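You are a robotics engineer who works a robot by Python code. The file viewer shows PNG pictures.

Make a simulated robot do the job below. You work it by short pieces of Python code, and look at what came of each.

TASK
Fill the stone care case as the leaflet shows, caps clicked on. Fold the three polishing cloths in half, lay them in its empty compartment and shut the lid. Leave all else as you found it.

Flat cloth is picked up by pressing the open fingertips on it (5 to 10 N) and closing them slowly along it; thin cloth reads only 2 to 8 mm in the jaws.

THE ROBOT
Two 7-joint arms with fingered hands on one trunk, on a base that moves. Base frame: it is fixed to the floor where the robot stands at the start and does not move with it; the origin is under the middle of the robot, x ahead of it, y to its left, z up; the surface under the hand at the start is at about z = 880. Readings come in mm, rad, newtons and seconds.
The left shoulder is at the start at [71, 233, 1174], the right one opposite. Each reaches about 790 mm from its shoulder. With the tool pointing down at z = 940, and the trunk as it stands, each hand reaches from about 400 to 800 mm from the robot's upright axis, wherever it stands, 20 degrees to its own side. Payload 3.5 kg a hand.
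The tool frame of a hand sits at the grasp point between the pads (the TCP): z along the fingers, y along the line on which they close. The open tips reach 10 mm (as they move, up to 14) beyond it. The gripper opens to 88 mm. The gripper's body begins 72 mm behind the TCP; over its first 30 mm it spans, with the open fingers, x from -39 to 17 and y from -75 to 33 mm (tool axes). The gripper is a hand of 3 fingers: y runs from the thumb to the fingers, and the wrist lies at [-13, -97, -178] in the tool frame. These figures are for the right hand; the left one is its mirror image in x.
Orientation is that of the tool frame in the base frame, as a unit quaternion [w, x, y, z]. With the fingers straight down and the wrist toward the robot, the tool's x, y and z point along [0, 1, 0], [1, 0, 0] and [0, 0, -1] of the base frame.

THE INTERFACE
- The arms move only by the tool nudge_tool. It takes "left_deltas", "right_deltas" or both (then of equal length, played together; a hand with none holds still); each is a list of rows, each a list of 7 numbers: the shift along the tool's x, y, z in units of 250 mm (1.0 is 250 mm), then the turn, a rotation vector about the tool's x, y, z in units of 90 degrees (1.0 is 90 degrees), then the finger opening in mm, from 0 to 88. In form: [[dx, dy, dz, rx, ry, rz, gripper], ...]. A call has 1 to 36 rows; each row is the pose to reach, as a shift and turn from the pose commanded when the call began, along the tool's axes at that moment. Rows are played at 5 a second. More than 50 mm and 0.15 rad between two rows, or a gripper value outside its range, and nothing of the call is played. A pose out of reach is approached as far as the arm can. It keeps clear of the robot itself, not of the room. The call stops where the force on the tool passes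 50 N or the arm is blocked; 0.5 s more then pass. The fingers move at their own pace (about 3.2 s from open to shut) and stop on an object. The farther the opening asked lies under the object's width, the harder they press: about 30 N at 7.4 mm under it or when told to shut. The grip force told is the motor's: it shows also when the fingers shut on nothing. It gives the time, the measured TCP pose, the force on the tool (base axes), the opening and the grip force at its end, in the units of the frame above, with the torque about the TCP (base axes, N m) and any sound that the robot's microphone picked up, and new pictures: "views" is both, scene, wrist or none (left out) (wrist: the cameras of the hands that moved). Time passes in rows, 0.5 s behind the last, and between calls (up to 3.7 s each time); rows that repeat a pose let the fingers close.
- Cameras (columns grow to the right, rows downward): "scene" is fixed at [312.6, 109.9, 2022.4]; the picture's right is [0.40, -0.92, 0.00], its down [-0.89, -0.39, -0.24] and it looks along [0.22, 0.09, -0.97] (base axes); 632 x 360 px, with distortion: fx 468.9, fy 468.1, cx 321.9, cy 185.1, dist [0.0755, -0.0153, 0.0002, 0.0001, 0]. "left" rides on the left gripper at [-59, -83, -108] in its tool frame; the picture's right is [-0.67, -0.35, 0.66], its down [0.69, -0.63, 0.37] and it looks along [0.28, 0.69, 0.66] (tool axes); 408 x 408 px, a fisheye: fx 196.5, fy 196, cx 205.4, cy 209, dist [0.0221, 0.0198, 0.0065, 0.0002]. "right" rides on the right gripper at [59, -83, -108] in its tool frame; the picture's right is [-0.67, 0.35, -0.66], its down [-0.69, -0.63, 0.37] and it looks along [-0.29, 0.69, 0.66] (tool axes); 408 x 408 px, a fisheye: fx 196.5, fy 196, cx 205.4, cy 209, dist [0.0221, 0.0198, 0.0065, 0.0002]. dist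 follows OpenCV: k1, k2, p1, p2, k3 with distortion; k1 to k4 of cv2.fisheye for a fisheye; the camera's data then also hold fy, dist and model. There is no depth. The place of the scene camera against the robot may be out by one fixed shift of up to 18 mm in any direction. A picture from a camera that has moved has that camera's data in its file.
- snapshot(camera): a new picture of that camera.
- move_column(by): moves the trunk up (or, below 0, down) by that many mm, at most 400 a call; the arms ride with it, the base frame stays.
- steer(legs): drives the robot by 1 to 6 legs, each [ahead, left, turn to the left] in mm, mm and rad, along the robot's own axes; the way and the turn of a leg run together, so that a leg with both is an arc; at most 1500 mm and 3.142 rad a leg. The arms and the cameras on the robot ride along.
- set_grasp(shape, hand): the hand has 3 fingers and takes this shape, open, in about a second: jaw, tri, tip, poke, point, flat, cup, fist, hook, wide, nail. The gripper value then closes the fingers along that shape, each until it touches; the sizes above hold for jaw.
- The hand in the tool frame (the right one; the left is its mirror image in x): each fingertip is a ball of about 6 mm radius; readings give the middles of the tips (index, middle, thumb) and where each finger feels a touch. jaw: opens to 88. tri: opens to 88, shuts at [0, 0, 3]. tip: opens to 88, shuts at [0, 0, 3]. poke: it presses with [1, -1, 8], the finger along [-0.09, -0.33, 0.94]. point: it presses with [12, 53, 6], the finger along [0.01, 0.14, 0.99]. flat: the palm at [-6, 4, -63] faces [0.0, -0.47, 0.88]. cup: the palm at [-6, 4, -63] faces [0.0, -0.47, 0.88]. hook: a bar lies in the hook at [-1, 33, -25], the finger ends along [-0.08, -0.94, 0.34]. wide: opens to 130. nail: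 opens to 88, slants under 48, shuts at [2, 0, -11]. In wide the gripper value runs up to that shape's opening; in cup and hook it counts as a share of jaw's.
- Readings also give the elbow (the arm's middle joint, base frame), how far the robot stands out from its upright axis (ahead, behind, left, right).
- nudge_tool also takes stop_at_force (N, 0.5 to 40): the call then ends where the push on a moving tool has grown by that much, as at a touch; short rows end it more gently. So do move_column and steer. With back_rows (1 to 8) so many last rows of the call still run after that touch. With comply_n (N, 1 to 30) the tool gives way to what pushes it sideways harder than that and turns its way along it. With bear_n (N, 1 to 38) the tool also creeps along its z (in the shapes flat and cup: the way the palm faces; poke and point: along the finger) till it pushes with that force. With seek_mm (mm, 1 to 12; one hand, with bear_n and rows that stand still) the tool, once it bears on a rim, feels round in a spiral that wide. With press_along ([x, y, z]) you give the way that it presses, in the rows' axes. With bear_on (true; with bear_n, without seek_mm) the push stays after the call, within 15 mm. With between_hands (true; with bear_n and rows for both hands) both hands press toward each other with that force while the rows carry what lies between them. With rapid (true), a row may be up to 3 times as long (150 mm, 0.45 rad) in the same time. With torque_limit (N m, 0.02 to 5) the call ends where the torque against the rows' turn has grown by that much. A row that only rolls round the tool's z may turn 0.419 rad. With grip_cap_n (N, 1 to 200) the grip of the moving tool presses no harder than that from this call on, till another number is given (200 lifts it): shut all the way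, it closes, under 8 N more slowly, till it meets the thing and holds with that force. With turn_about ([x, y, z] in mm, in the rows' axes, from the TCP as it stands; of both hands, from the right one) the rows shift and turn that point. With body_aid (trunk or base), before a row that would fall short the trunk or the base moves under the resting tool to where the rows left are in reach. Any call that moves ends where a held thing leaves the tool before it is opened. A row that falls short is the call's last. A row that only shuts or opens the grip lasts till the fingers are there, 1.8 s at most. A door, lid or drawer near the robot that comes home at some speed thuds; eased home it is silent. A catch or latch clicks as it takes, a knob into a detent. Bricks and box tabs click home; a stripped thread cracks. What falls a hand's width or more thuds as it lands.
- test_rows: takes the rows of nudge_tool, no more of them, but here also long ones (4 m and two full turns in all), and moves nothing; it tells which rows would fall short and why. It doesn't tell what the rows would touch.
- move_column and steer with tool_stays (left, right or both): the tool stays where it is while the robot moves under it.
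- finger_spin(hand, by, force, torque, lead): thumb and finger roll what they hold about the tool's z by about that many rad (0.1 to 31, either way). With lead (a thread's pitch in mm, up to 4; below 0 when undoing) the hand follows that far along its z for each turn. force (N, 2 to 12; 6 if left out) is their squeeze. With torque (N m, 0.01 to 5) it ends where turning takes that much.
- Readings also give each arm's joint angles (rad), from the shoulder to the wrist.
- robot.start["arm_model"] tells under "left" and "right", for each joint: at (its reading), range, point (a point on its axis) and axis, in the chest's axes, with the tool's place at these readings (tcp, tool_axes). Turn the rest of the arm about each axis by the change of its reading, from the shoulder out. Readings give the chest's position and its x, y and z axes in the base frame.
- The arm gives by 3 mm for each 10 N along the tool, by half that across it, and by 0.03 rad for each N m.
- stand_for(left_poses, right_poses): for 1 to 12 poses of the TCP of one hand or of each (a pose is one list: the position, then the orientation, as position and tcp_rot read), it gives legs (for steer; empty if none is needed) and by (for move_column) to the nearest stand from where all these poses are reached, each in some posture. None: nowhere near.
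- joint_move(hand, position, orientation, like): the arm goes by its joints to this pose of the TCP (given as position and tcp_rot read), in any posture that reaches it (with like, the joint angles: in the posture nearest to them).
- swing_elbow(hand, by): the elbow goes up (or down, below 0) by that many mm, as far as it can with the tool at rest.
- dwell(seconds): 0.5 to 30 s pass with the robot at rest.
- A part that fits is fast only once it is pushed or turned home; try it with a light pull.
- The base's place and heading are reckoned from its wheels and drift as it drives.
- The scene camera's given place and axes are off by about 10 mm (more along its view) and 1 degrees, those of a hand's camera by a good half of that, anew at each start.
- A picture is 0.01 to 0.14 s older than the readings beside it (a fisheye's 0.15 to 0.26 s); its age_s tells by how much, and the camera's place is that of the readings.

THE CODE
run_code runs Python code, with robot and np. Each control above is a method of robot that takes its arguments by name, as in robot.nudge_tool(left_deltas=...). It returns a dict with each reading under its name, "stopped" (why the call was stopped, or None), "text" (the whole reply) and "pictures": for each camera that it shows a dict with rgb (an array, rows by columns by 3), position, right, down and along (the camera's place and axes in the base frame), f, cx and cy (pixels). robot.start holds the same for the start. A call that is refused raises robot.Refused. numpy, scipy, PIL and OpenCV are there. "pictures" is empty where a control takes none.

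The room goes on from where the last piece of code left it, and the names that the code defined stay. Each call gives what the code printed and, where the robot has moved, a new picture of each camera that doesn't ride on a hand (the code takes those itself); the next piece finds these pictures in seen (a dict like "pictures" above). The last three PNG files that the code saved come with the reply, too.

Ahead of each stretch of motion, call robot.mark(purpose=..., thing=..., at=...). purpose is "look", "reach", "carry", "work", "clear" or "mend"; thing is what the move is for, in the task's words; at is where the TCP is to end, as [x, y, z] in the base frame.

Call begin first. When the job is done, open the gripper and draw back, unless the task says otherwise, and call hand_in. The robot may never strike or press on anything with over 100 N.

Request:
begin()

```text
The code runs in /workdir/runs/start0.
time_s: 0.0
left_position: [495.4, 186.7, 1205.5]
left_tcp_rot: [0.0, 0.706, 0.708, 0.0]
left_ft_force: [0.0, 0.0, 0.0]
left_ft_torque: [0.0, 0.0, 0.0]
left_finger_gap: 87.6
left_grip_force: 0.0
left_shape: jaw
left_fingertips: [[-4.7, 48.8, 2.1], [9.0, 49.4, 3.1], [0.0, -50.9, 1.4]]
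left_joint angles: [1.812, 1.25, -0.976, 1.901, 2.108, -1.991, 1.719]
left_elbow: [271.0, 435.0, 1277.0]
right_position: [460.0, -266.4, 1170.5]
right_tcp_rot: [0.0, 0.707, 0.707, 0.001]
right_ft_force: [0.0, 0.0, 0.0]
right_ft_torque: [0.0, 0.0, 0.0]
right_finger_gap: 87.6
right_grip_force: 0.0
right_shape: jaw
right_fingertips: [[5.0, 50.1, 1.4], [-9.2, 49.8, 2.7], [-0.4, -50.2, 1.3]]
right_joint angles: [2.515, 1.613, -1.977, 2.107, -1.915, 1.384, -2.571]
right_elbow: [154.0, -479.0, 1332.0]
trunk travel left (down, up): [-234.0, 221.0]
robot x, y, heading: [4.6, 1.3, -0.002]
stands out: [560.0, 230.0, 500.0, 560.0]
chest position: [12.3, -0.3, 1157.1]
chest axes: [[0.9912, 0.0, -0.1323], [0.0, 1.0, 0.0003], [0.1323, -0.0003, 0.9912]]
at 0 s; pictures: scene
```

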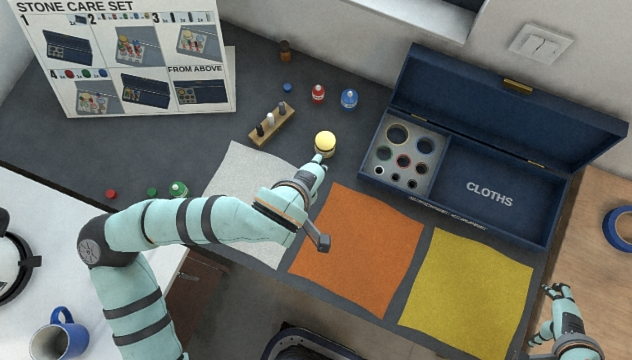

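```python
from PIL import Image
import cv2, json
print(robot.start.keys())
print(robot.start['arm_model'])
def save(p,name,scale=2,crop=None):
    im=Image.fromarray(p['rgb'] if isinstance(p,dict) else p)
    if crop: im=im.crop(crop)
    im=im.resize((int(im.width*scale),int(im.height*scale)),Image.LANCZOS); im.save(name)
s=robot.snapshot(camera='scene'); print(s.keys())
S0=s['pictures']['scene']; print({k:v for k,v in S0.items() if k!='rgb'})
L0=robot.snapshot(camera='left')['pictures']['left']
R0=robot.snapshot(camera='right')['pictures']['right']
print({k:v for k,v in L0.items() if k!='rgb'})
save(S0,'s.png',3); save(L0,'l.png',2.5); save(R0,'r.png',2.5)
```

```text
dict_keys(['stopped', 'text', 'time_s', 'left_position', 'left_tcp_rot', 'left_ft_force', 'left_ft_torque', 'left_finger_gap', 'left_grip_force', 'left_shape', 'left_fingertips', 'left_joint angles', 'left_elbow', 'right_position', 'right_tcp_rot', 'right_ft_force', 'right_ft_torque', 'right_finger_gap', 'right_grip_force', 'right_shape', 'right_fingertips', 'right_joint angles', 'right_elbow', 'trunk travel left (down, up)', 'robot x, y, heading', 'stands out', 'chest position', 'chest axes', 'pictures', 'arm_model'])
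{'left': {'at': [1.812, 1.24896, -0.97546, 1.90154, 2.10818, -1.99125, 1.71985], 'range': [[-1.15192, 2.96706], [-0.40143, 2.56563], [-2.56563, 2.56563], [0.03491, 2.51327], [-2.86234, 2.86234], [-2.86234, 2.86234], [-3.00197, 3.00197]], 'point': [[36.7, 173.3, 0.8], [55.9, 233.4, 24.4], [107.0, 299.9, 58.3], [240.9, 435.6, 152.6], [289.3, 369.6, 202.8], [348.9, 200.2, 277.2], [387.6, 200.2, 238.1]], 'axis': [[0.0008, -0.9554, -0.2953], [-0.2415, -0.2867, 0.9271], [-0.5647, -0.7354, -0.3745], [0.6425, -0.1069, -0.7588], [-0.3065, 0.8717, -0.3824], [-0.9605, 0.1276, -0.2472], [-0.7036, 0.0002, 0.7106]], 'slides': [False, False, False, False, False, False, False], 'tcp': [468.7, 187.4, 114.0], 'tool_axes': [[-0.0008, 1.0, -0.0011], [0.991, 0.0009, 0.1342], [0.1342, -0.001, -0.991]]}, 'right': {'at': [2.51432, 1.61356, -1.97763, 2.10696, -1.91375, 1.38474, -2.57122], 'range': [[-1.15192, 2.96706], [-0.40143, 2.56563], [-2.56563, 2.56563], [0.03491, 2.51327], [-2.86234, 2.86234], [-2.86234, 2.86234], [-3.00197, 3.00197]], 'point': [[36.7, -172.7, 0.9], [48.2, -229.4, 35.4], [61.6, -307.4, 79.1], [117.1, -478.7, 192.4], [192.3, -425.5, 219.0], [318.1, -278.5, 237.6], [356.9, -278.4, 198.6]], 'axis': [[-0.0009, -0.9553, 0.2958], [0.8112, -0.1736, -0.5585], [0.148, -0.8629, 0.4832], [-0.521, 0.3473, 0.7797], [0.6471, 0.7564, 0.0955], [0.0215, 0.7293, -0.6839], [0.7053, 0.0002, -0.7089]], 'slides': [False, False, False, False, False, False, False], 'tcp': [438.4, -265.7, 74.7], 'tool_axes': [[0.0002, 1.0, 0.0005], [0.9906, -0.0003, 0.1366], [0.1366, 0.0005, -0.9906]]}}
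dict_keys(['stopped', 'text', 'taken', 'pictures'])
{'position': array([ 312.6,  109.9, 2022.4]), 'right': array([ 0.4018, -0.9157,  0.    ]), 'down': array([-0.89  , -0.3905, -0.2356]), 'along': array([ 0.2157,  0.0947, -0.9719]), 'f': 468.9, 'cx': 321.9, 'cy': 185.1, 'fy': 468.1, 'dist': array([ 0.0755, -0.0153,  0.0002,  0.0001,  0.    ]), 'model': 'radial', 'age_s': 0.077}
{'position': array([ 412. ,  129. , 1313.2]), 'right': array([-0.3473, -0.6709, -0.6553]), 'down': array([-0.6305,  0.6843, -0.3664]), 'along': array([ 0.6941,  0.2859, -0.6607]), 'f': 196.5, 'cx': 205.4, 'cy': 209.0, 'fy': 196.0, 'dist': array([0.0221, 0.0198, 0.0065, 0.0002]), 'model': 'fisheye', 'age_s': 0.18}
at 0 s; pictures: s.png, l.png, r.png
```

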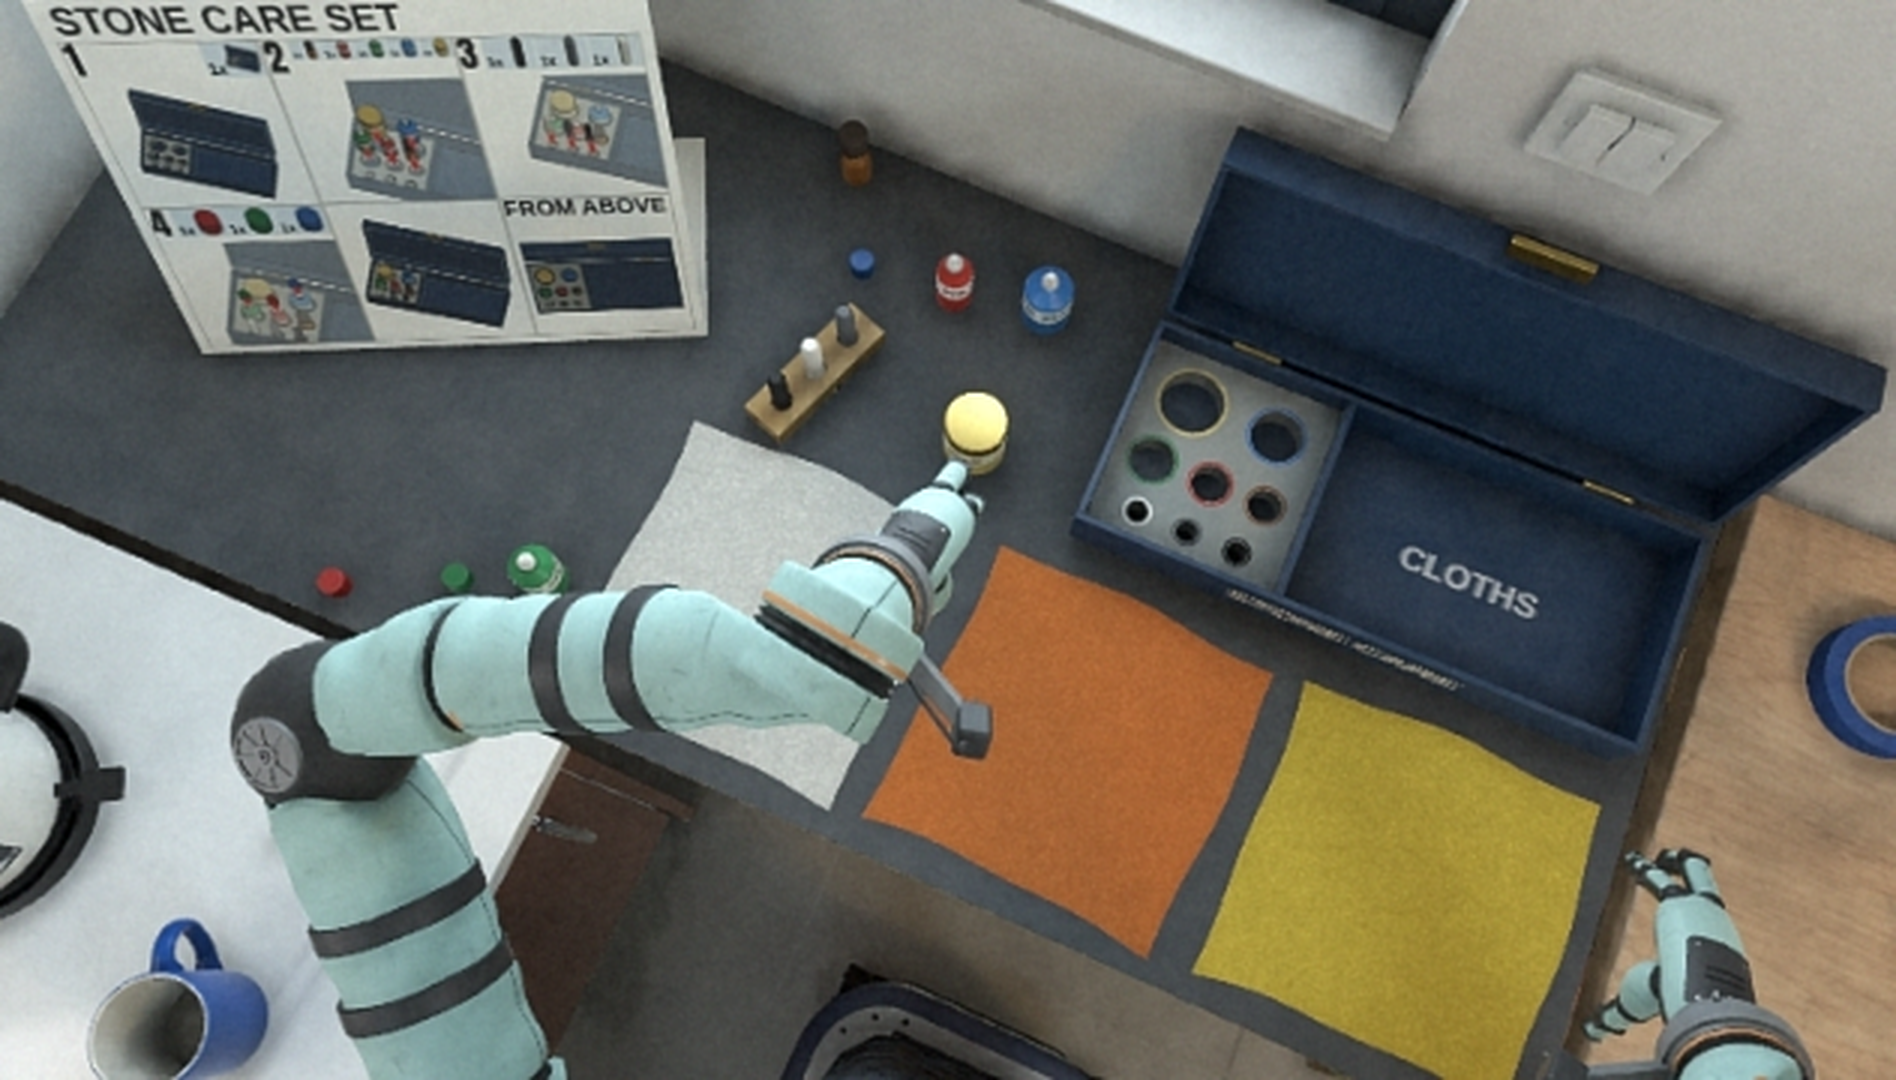

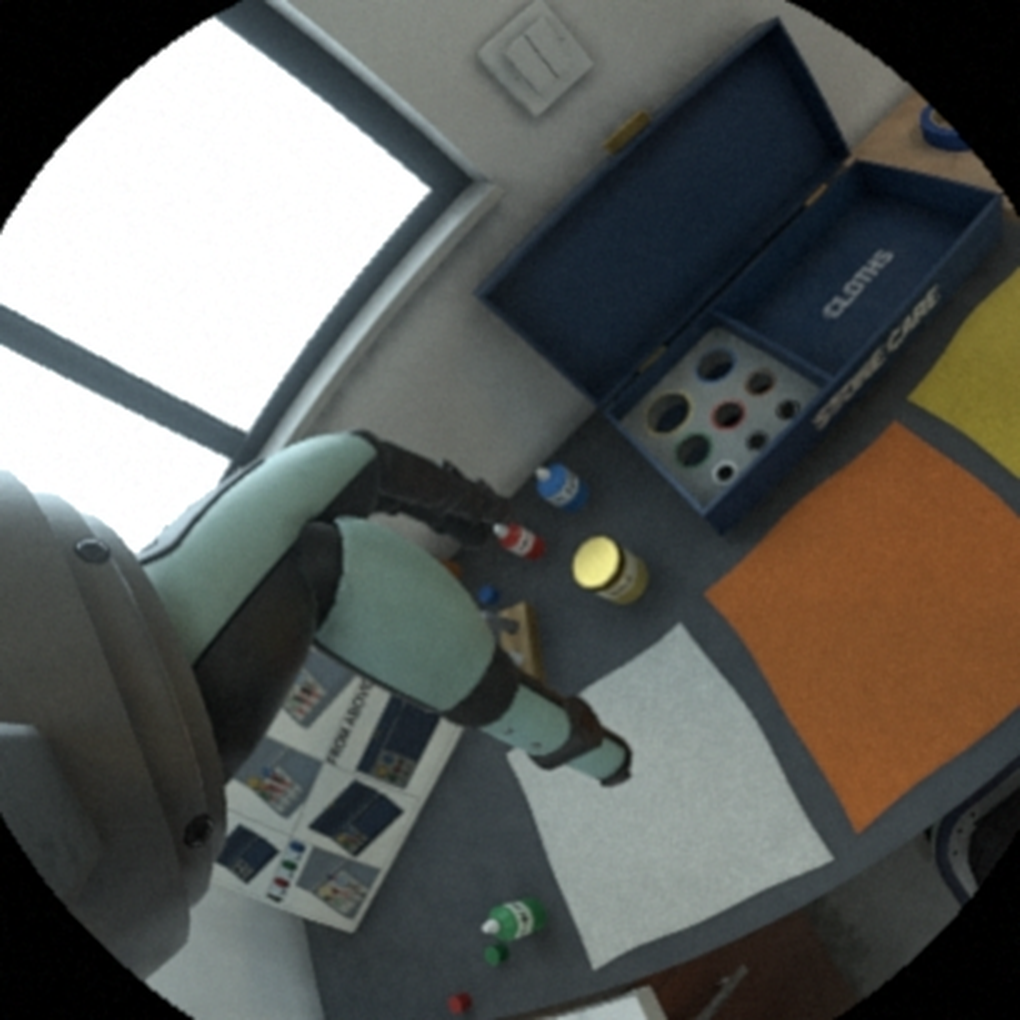

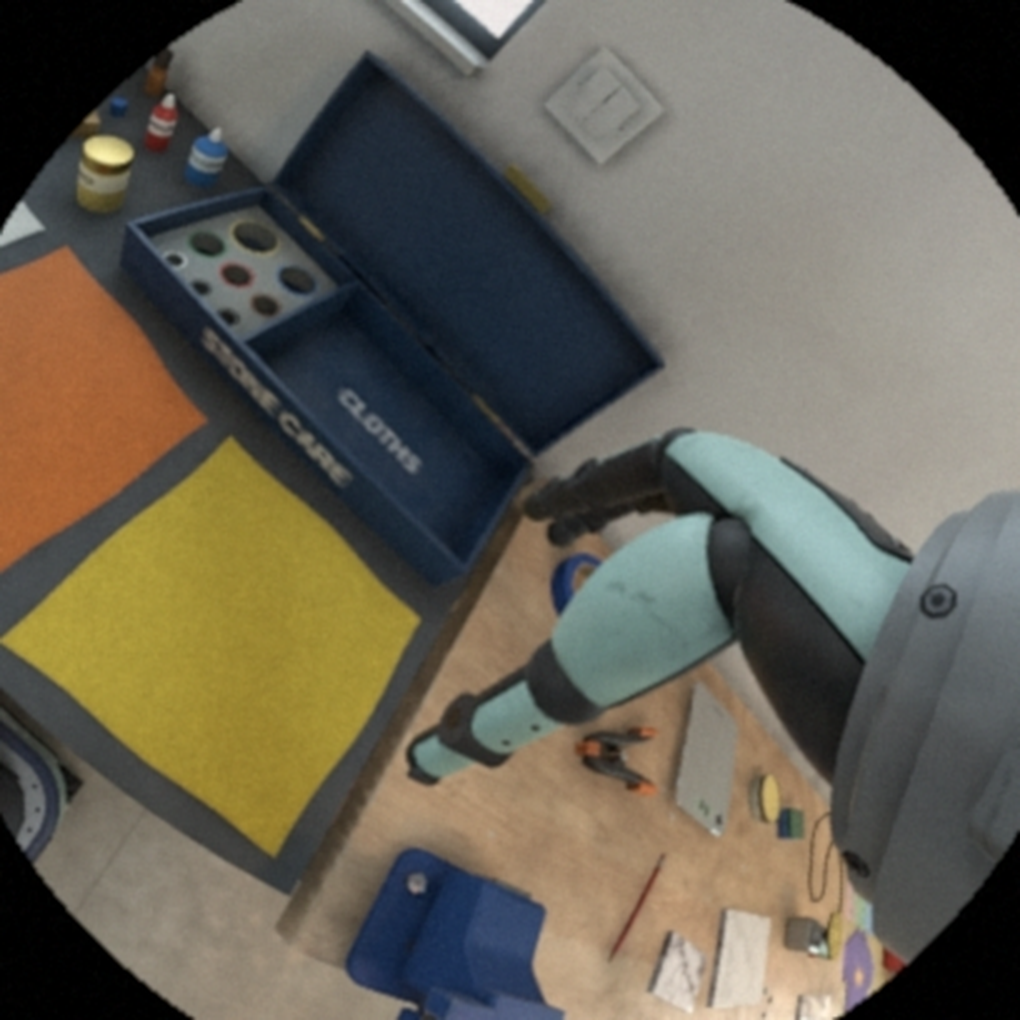

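```python
def snap(cam,n=1):
    ps=[robot.snapshot(camera=cam)['pictures'][cam] for i in range(n)]
    p=dict(ps[-1]); p['f32']=np.mean([q['rgb'].astype(np.float32) for q in ps],0); p['rgb']=np.clip(p['f32']+.5,0,255).astype(np.uint8)
    return p
S0=snap('scene',12); L0=snap('left',8); R0=snap('right',8)
save(S0,'a.png',7,(0,0,245,125)); save(S0,'b.png',8,(230,30,460,215)); save(S0,'c.png',12,(85,5,235,118))
```

```text
at 0 s; pictures: a.png, b.png, c.png
```

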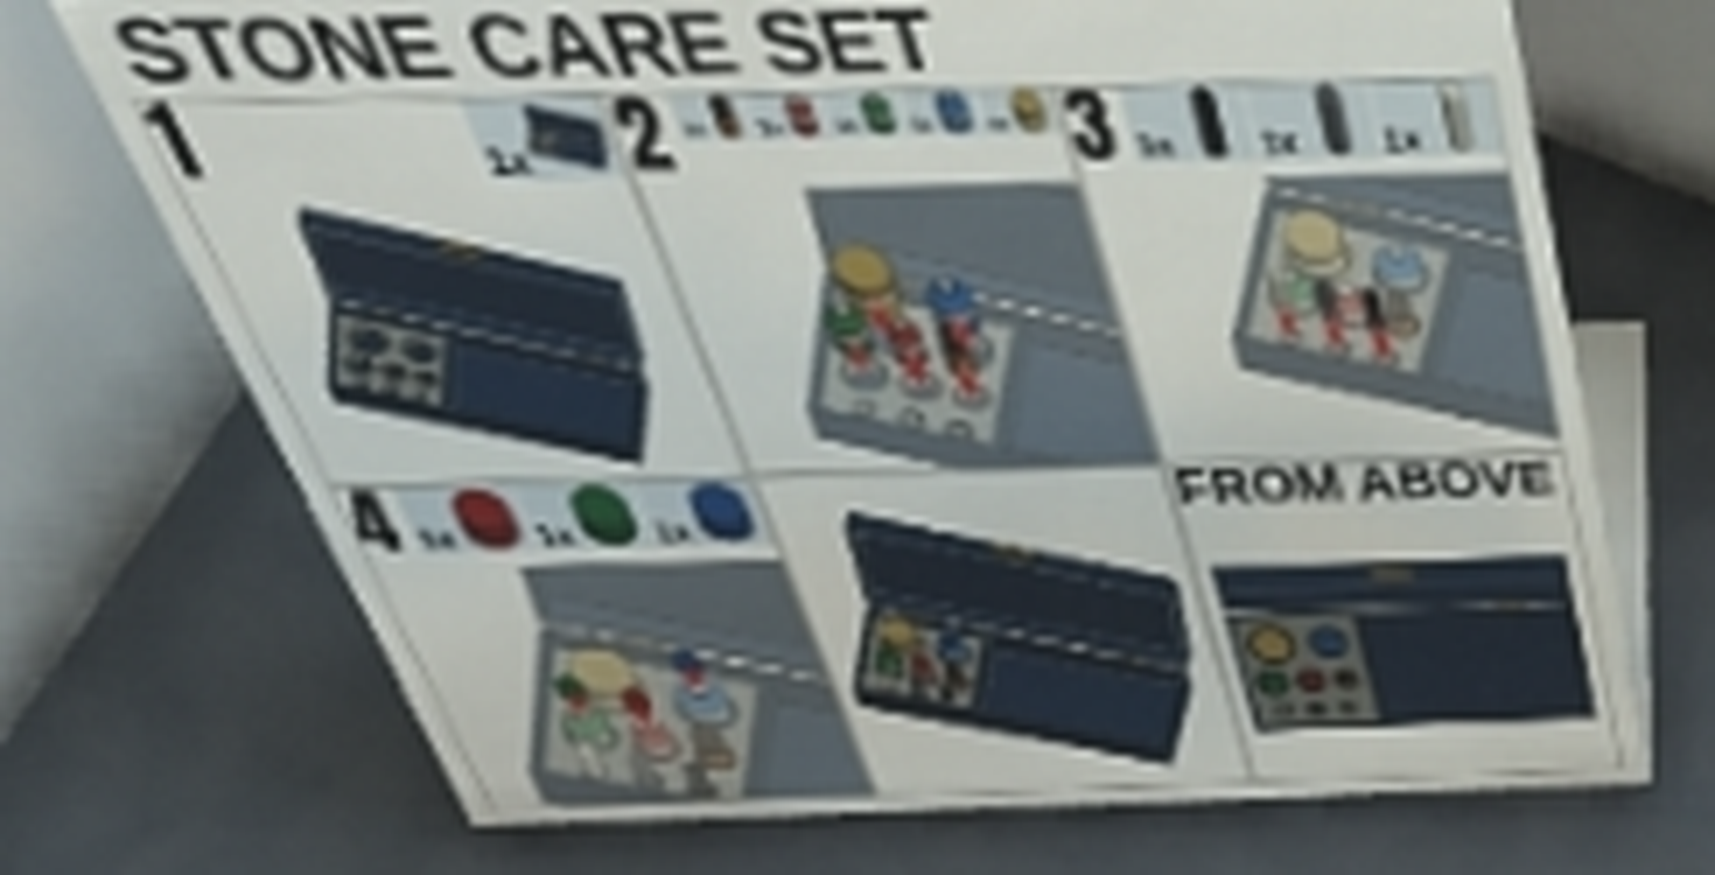

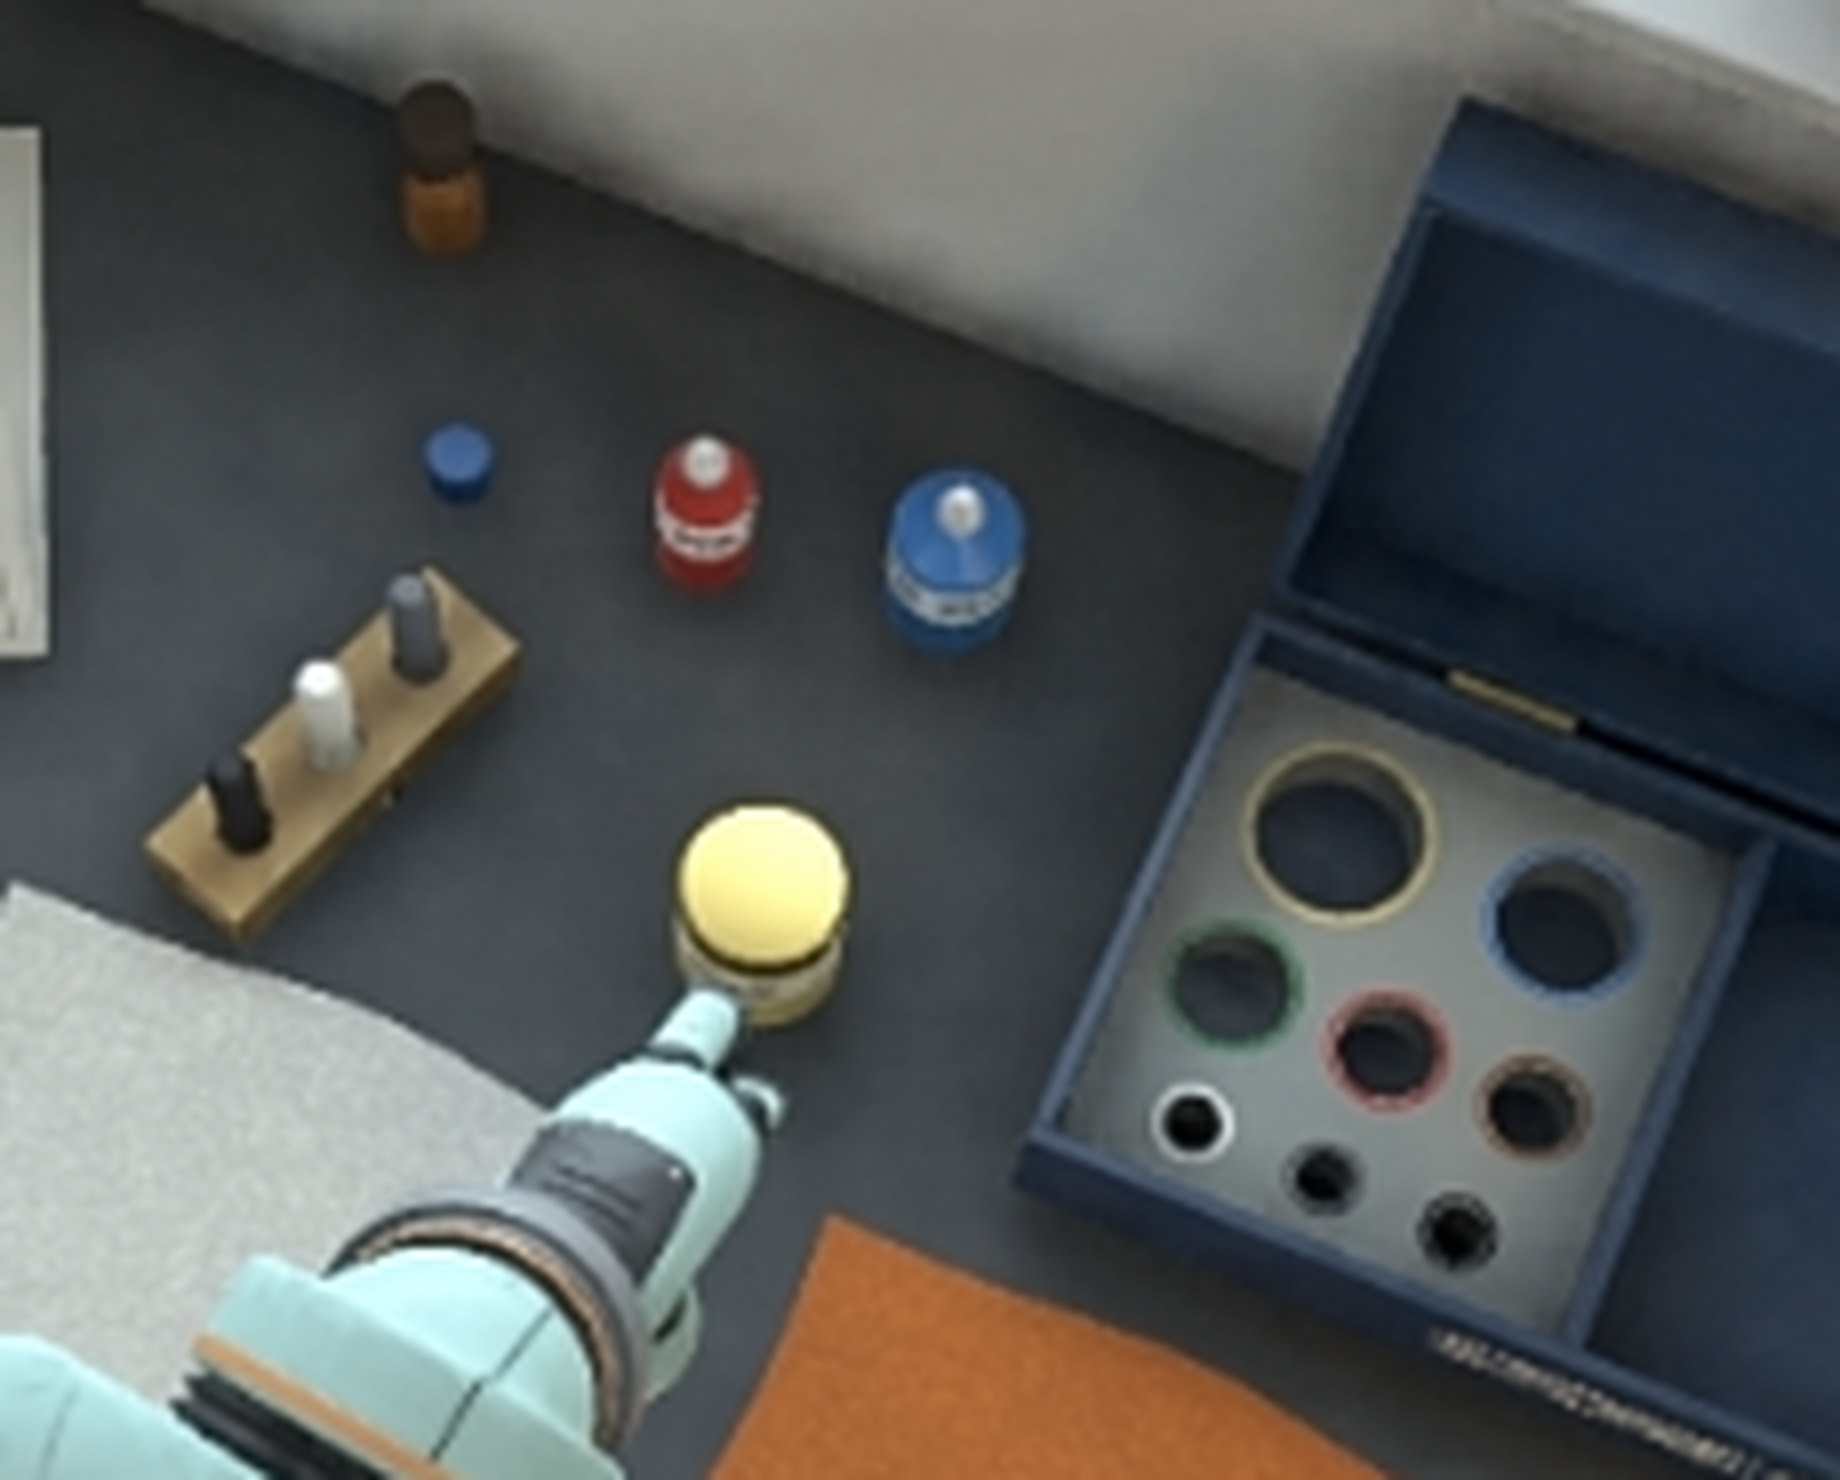

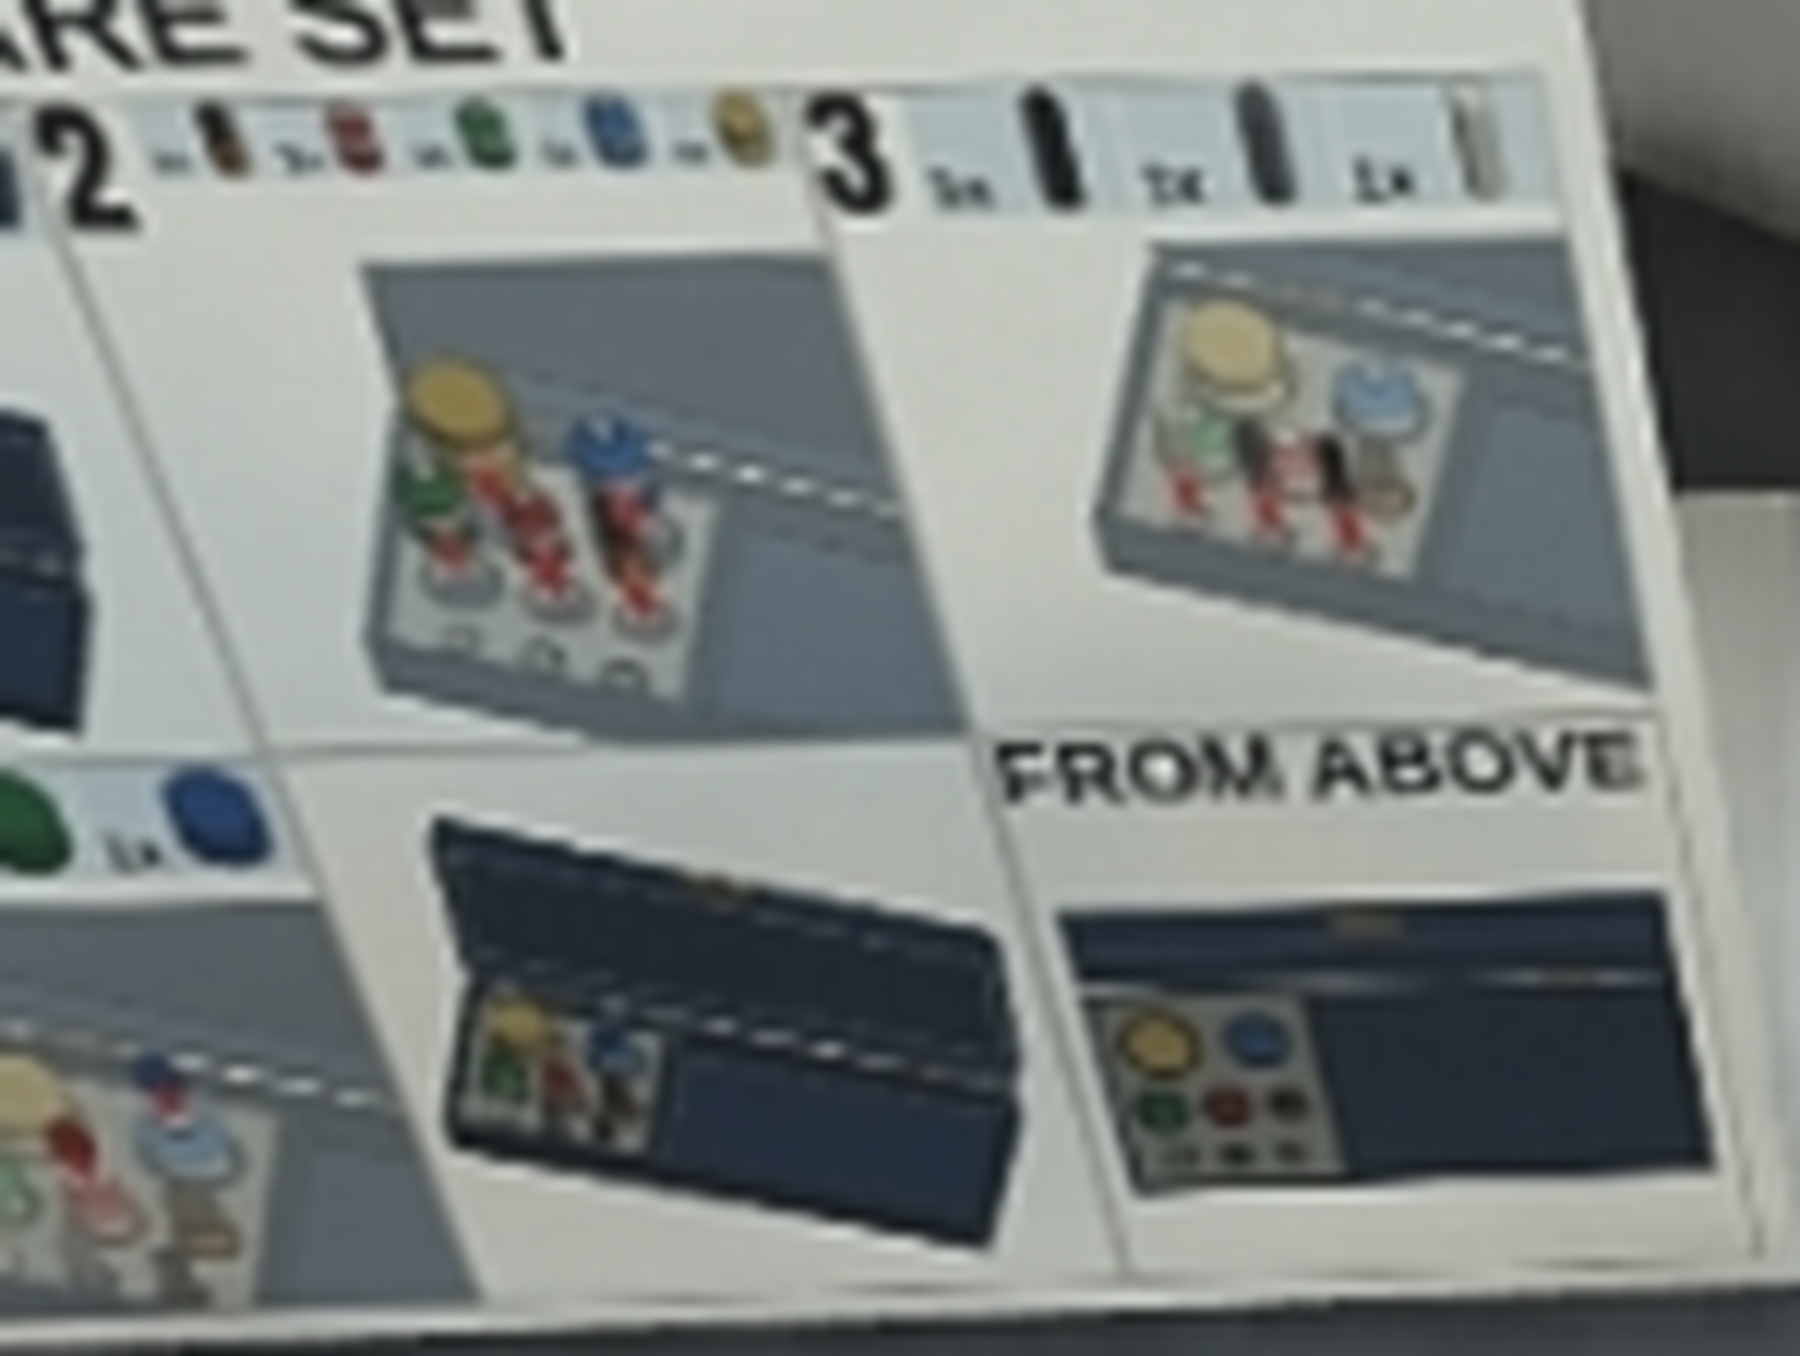

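```python
from scipy.spatial.transform import Rotation as Rot
from scipy.optimize import least_squares
from PIL import ImageDraw
def camR(p):
    M=np.array([p['right'],p['down'],p['along']],float).T
    u,s,vt=np.linalg.svd(M); return u@vt
def proj(p,X,R=None,t=None):
    X=np.atleast_2d(np.array(X,float))
    R=p.get('R',None) if R is None else R
    if R is None: R=camR(p)
    t=p.get('t',p['position']) if t is None else t
    c=(X-t)@R; d=p['dist']
    if p['model']=='fisheye':
        r=np.hypot(c[:,0],c[:,1]); th=np.arctan2(r,c[:,2])
        td=th*(1+d[0]*th**2+d[1]*th**4+d[2]*th**6+d[3]*th**8)
        k=td/np.maximum(r,1e-9); x=c[:,0]*k;y=c[:,1]*k
    else:
        a=c[:,0]/c[:,2];b=c[:,1]/c[:,2];r2=a*a+b*b
        k=1+d[0]*r2+d[1]*r2**2+d[4]*r2**3
        x=a*k+2*d[2]*a*b+d[3]*(r2+2*a*a); y=b*k+d[2]*(r2+2*b*b)+2*d[3]*a*b
    return np.stack([p['f']*x+p['cx'],p['fy']*y+p['cy']],1)
def ray(p,uv):
    x=(uv[0]-p['cx'])/p['f'];y=(uv[1]-p['cy'])/p['fy'];d=p['dist']
    if p['model']=='fisheye':
        td=np.hypot(x,y);th=td
        for i in range(30): th=th-(th*(1+d[0]*th**2+d[1]*th**4+d[2]*th**6+d[3]*th**8)-td)/(1+3*d[0]*th**2+5*d[1]*th**4+7*d[2]*th**6+9*d[3]*th**8)
        v=np.array([x/td*np.sin(th),y/td*np.sin(th),np.cos(th)])
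    else:
        a,b=x,y
        for i in range(30):
            r2=a*a+b*b;k=1+d[0]*r2+d[1]*r2**2+d[4]*r2**3
            a=(x-2*d[2]*a*b-d[3]*(r2+2*a*a))/k;b=(y-d[2]*(r2+2*b*b)-2*d[3]*a*b)/k
        v=np.array([a,b,1.]);v/=np.linalg.norm(v)
    R=p['R'] if 'R' in p else camR(p)
    return R@v
def cpos(p): return p.get('t',p['position'])
def onz(p,uv,z):
    v=ray(p,uv);o=cpos(p);return o+v*(z-o[2])/v[2]
def tri(obs):
    A=np.zeros((3,3));b=np.zeros(3)
    for p,uv in obs:
        v=ray(p,uv);M=np.eye(3)-np.outer(v,v);A+=M;b+=M@cpos(p)
    X=np.linalg.solve(A,b)
    return X,[np.round(proj(p,X)[0]-uv,1) for p,uv in obs]
def ortho(p,z,xr,yr,res=1.,grid=50,name=None,gain=1.,gam=1.):
    xs=np.arange(xr[1],xr[0],-res);ys=np.arange(yr[1],yr[0],-res)
    Y,X=np.meshgrid(ys,xs);P=np.stack([X.ravel(),Y.ravel(),np.full(X.size,z)],1)
    uv=proj(p,P).astype(np.float32)
    im=cv2.remap(p.get('f32',p['rgb'].astype(np.float32)),uv[:,0].reshape(X.shape),uv[:,1].reshape(X.shape),cv2.INTER_CUBIC)
    im=(np.clip(im*gain/255,0,1)**gam*255).astype(np.uint8)
    I=Image.fromarray(im);D=ImageDraw.Draw(I,'RGBA')
    if grid:
        for x in np.arange(np.ceil(xr[0]/grid)*grid,xr[1],grid):
            r=(xr[1]-x)/res;D.line([0,r,I.width,r],fill=(255,255,0,70));D.text((2,r),str(int(x)),fill=(255,255,0))
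        for y in np.arange(np.ceil(yr[0]/grid)*grid,yr[1],grid):
            c=(yr[1]-y)/res;D.line([c,0,c,I.height],fill=(255,255,0,70));D.text((c+2,2),str(int(y)),fill=(255,255,0))
    if name:I.save(name)
    return I
def zoom(p,box,sc,name=None,pts=None,gam=1.,tick=10,lines=None):
    x0,y0,x1,y1=box
    W=int((x1-x0)*sc);H=int((y1-y0)*sc)
    U,V=np.meshgrid(x0+np.arange(W)/sc,y0+np.arange(H)/sc)
    im=cv2.remap(p.get('f32',p['rgb'].astype(np.float32)),U.astype(np.float32),V.astype(np.float32),cv2.INTER_CUBIC)
    I=Image.fromarray((np.clip(im/255,0,1)**gam*255).astype(np.uint8));D=ImageDraw.Draw(I,'RGBA')
    if tick:
        for x in range(int(np.ceil(x0/tick)*tick),int(x1),tick): D.line([(x-x0)*sc,0,(x-x0)*sc,8],fill='yellow');D.text(((x-x0)*sc+2,8),str(x),fill='yellow')
        for y in range(int(np.ceil(y0/tick)*tick),int(y1),tick): D.line([0,(y-y0)*sc,8,(y-y0)*sc],fill='yellow');D.text((10,(y-y0)*sc-4),str(y),fill='yellow')
    if pts is not None:
        for u,v in pts:
            a=(u-x0)*sc;b=(v-y0)*sc;D.ellipse([a-1.5,b-1.5,a+1.5,b+1.5],fill=(255,0,255,255))
    if lines is not None:
        for l in lines: D.line([((u-x0)*sc,(v-y0)*sc) for u,v in l],fill=(255,0,255,200))
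    if name:I.save(name)
    return I
np.set_printoptions(precision=1,suppress=True,linewidth=150)
ortho(S0,880,(250,900),(-350,800),0.7,50,'a.png',gam=.8)
zoom(L0,(180,110,360,290),8,'b.png',gam=.7); zoom(R0,(10,10,190,190),8,'c.png',gam=.7)
```

```text
at 0 s; pictures: a.png, b.png, c.png
```

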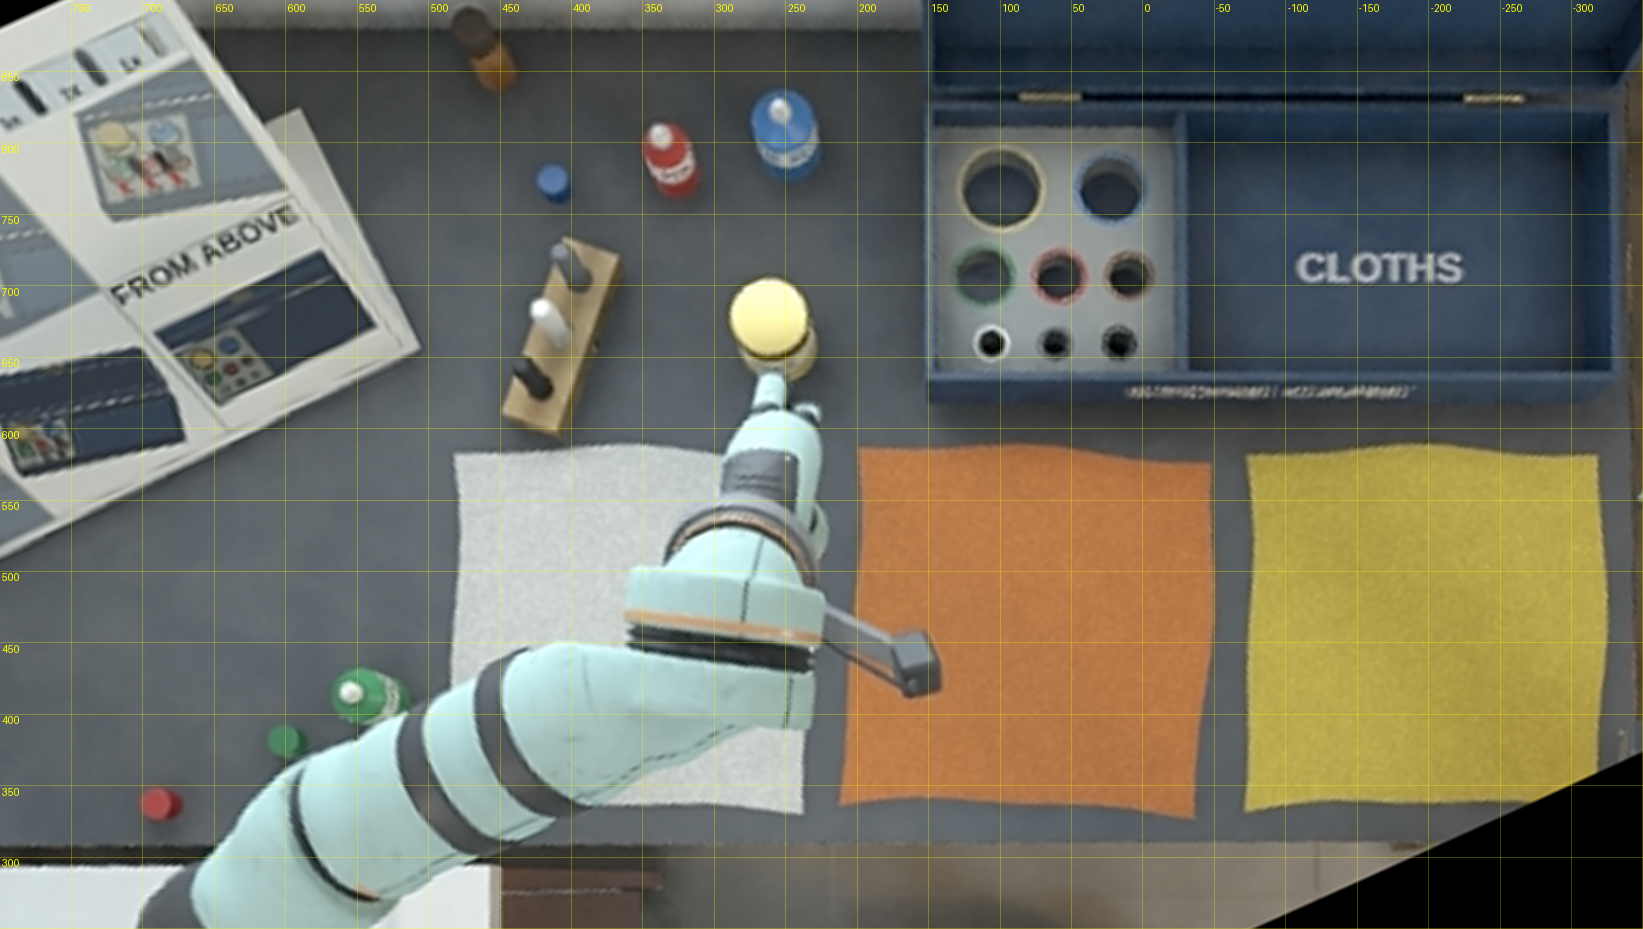

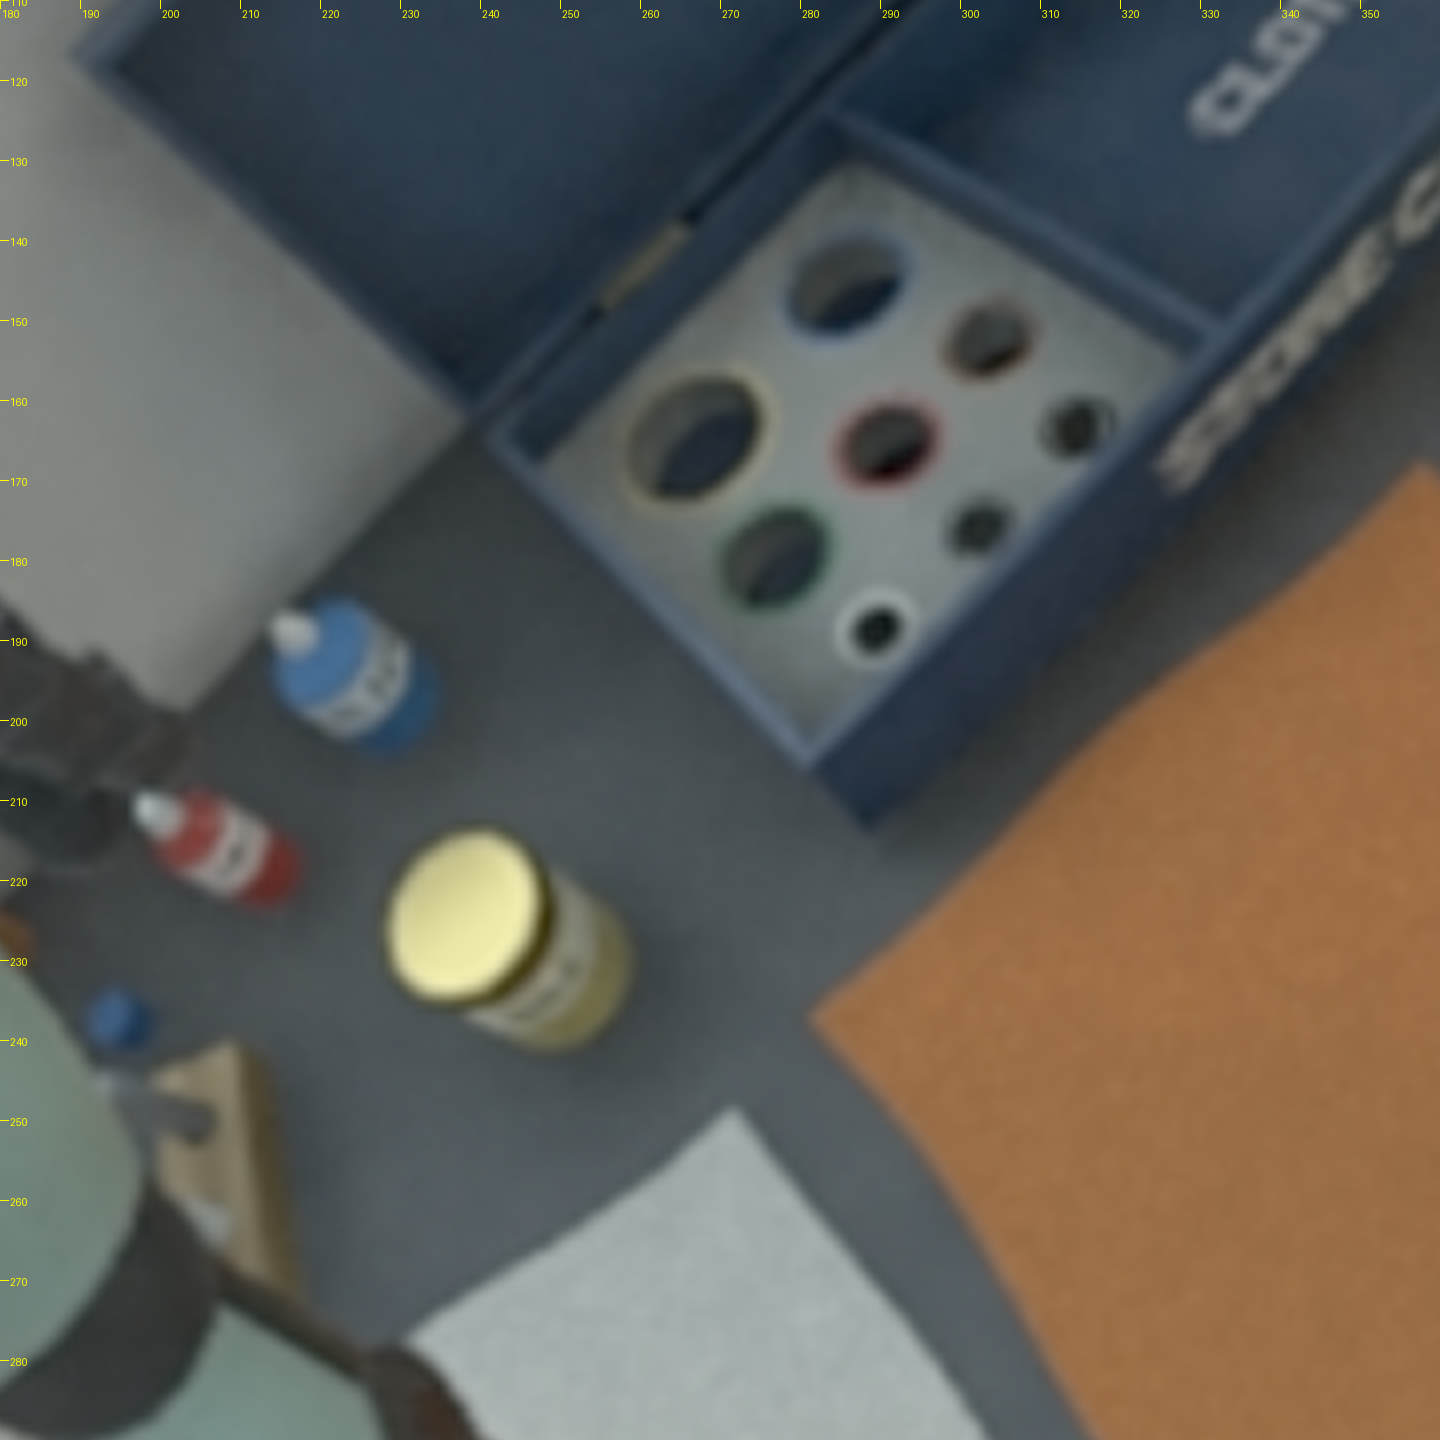

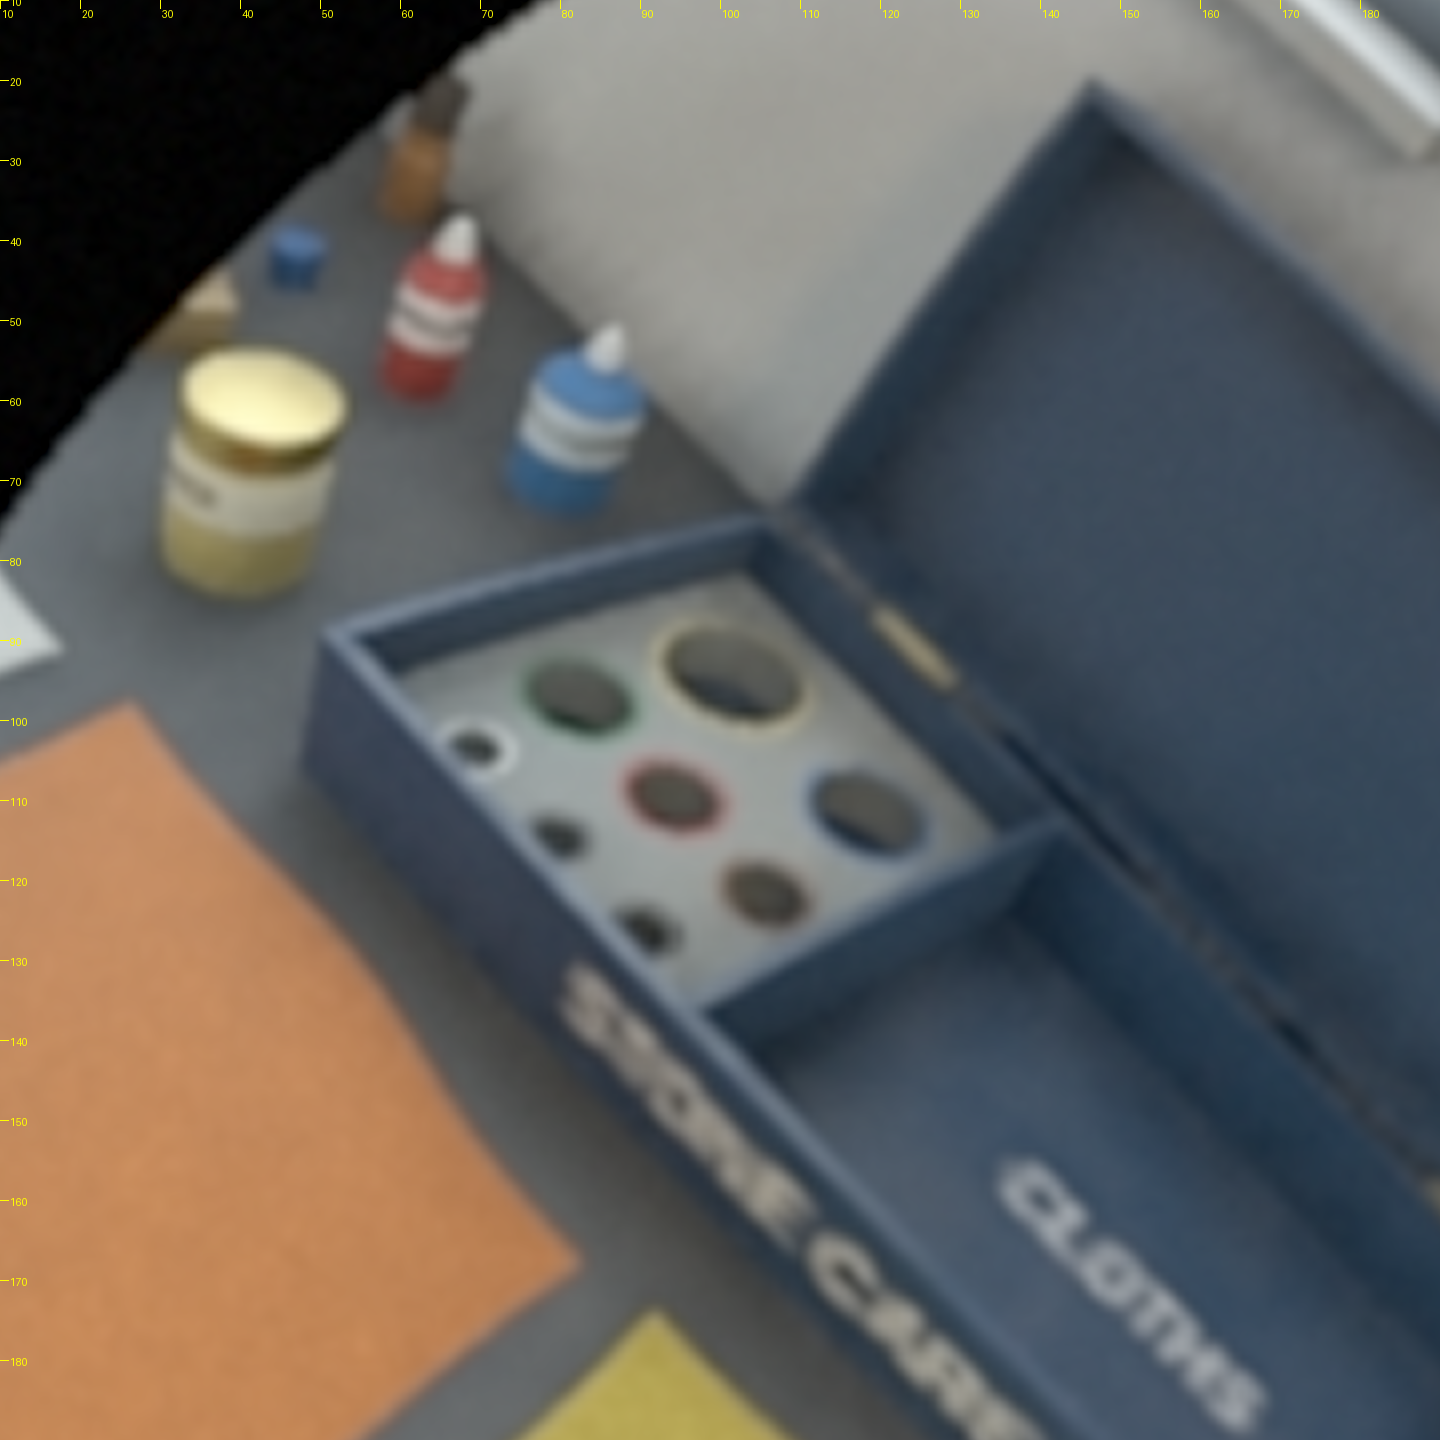

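```python
zoom(S0,(230,30,460,215),7,'a.png',gam=.7); zoom(S0,(400,30,632,360),5,'b.png',gam=.7); zoom(S0,(90,130,400,330),6,'c.png',gam=.8)
```

```text
at 0 s; pictures: a.png, b.png, c.png
```

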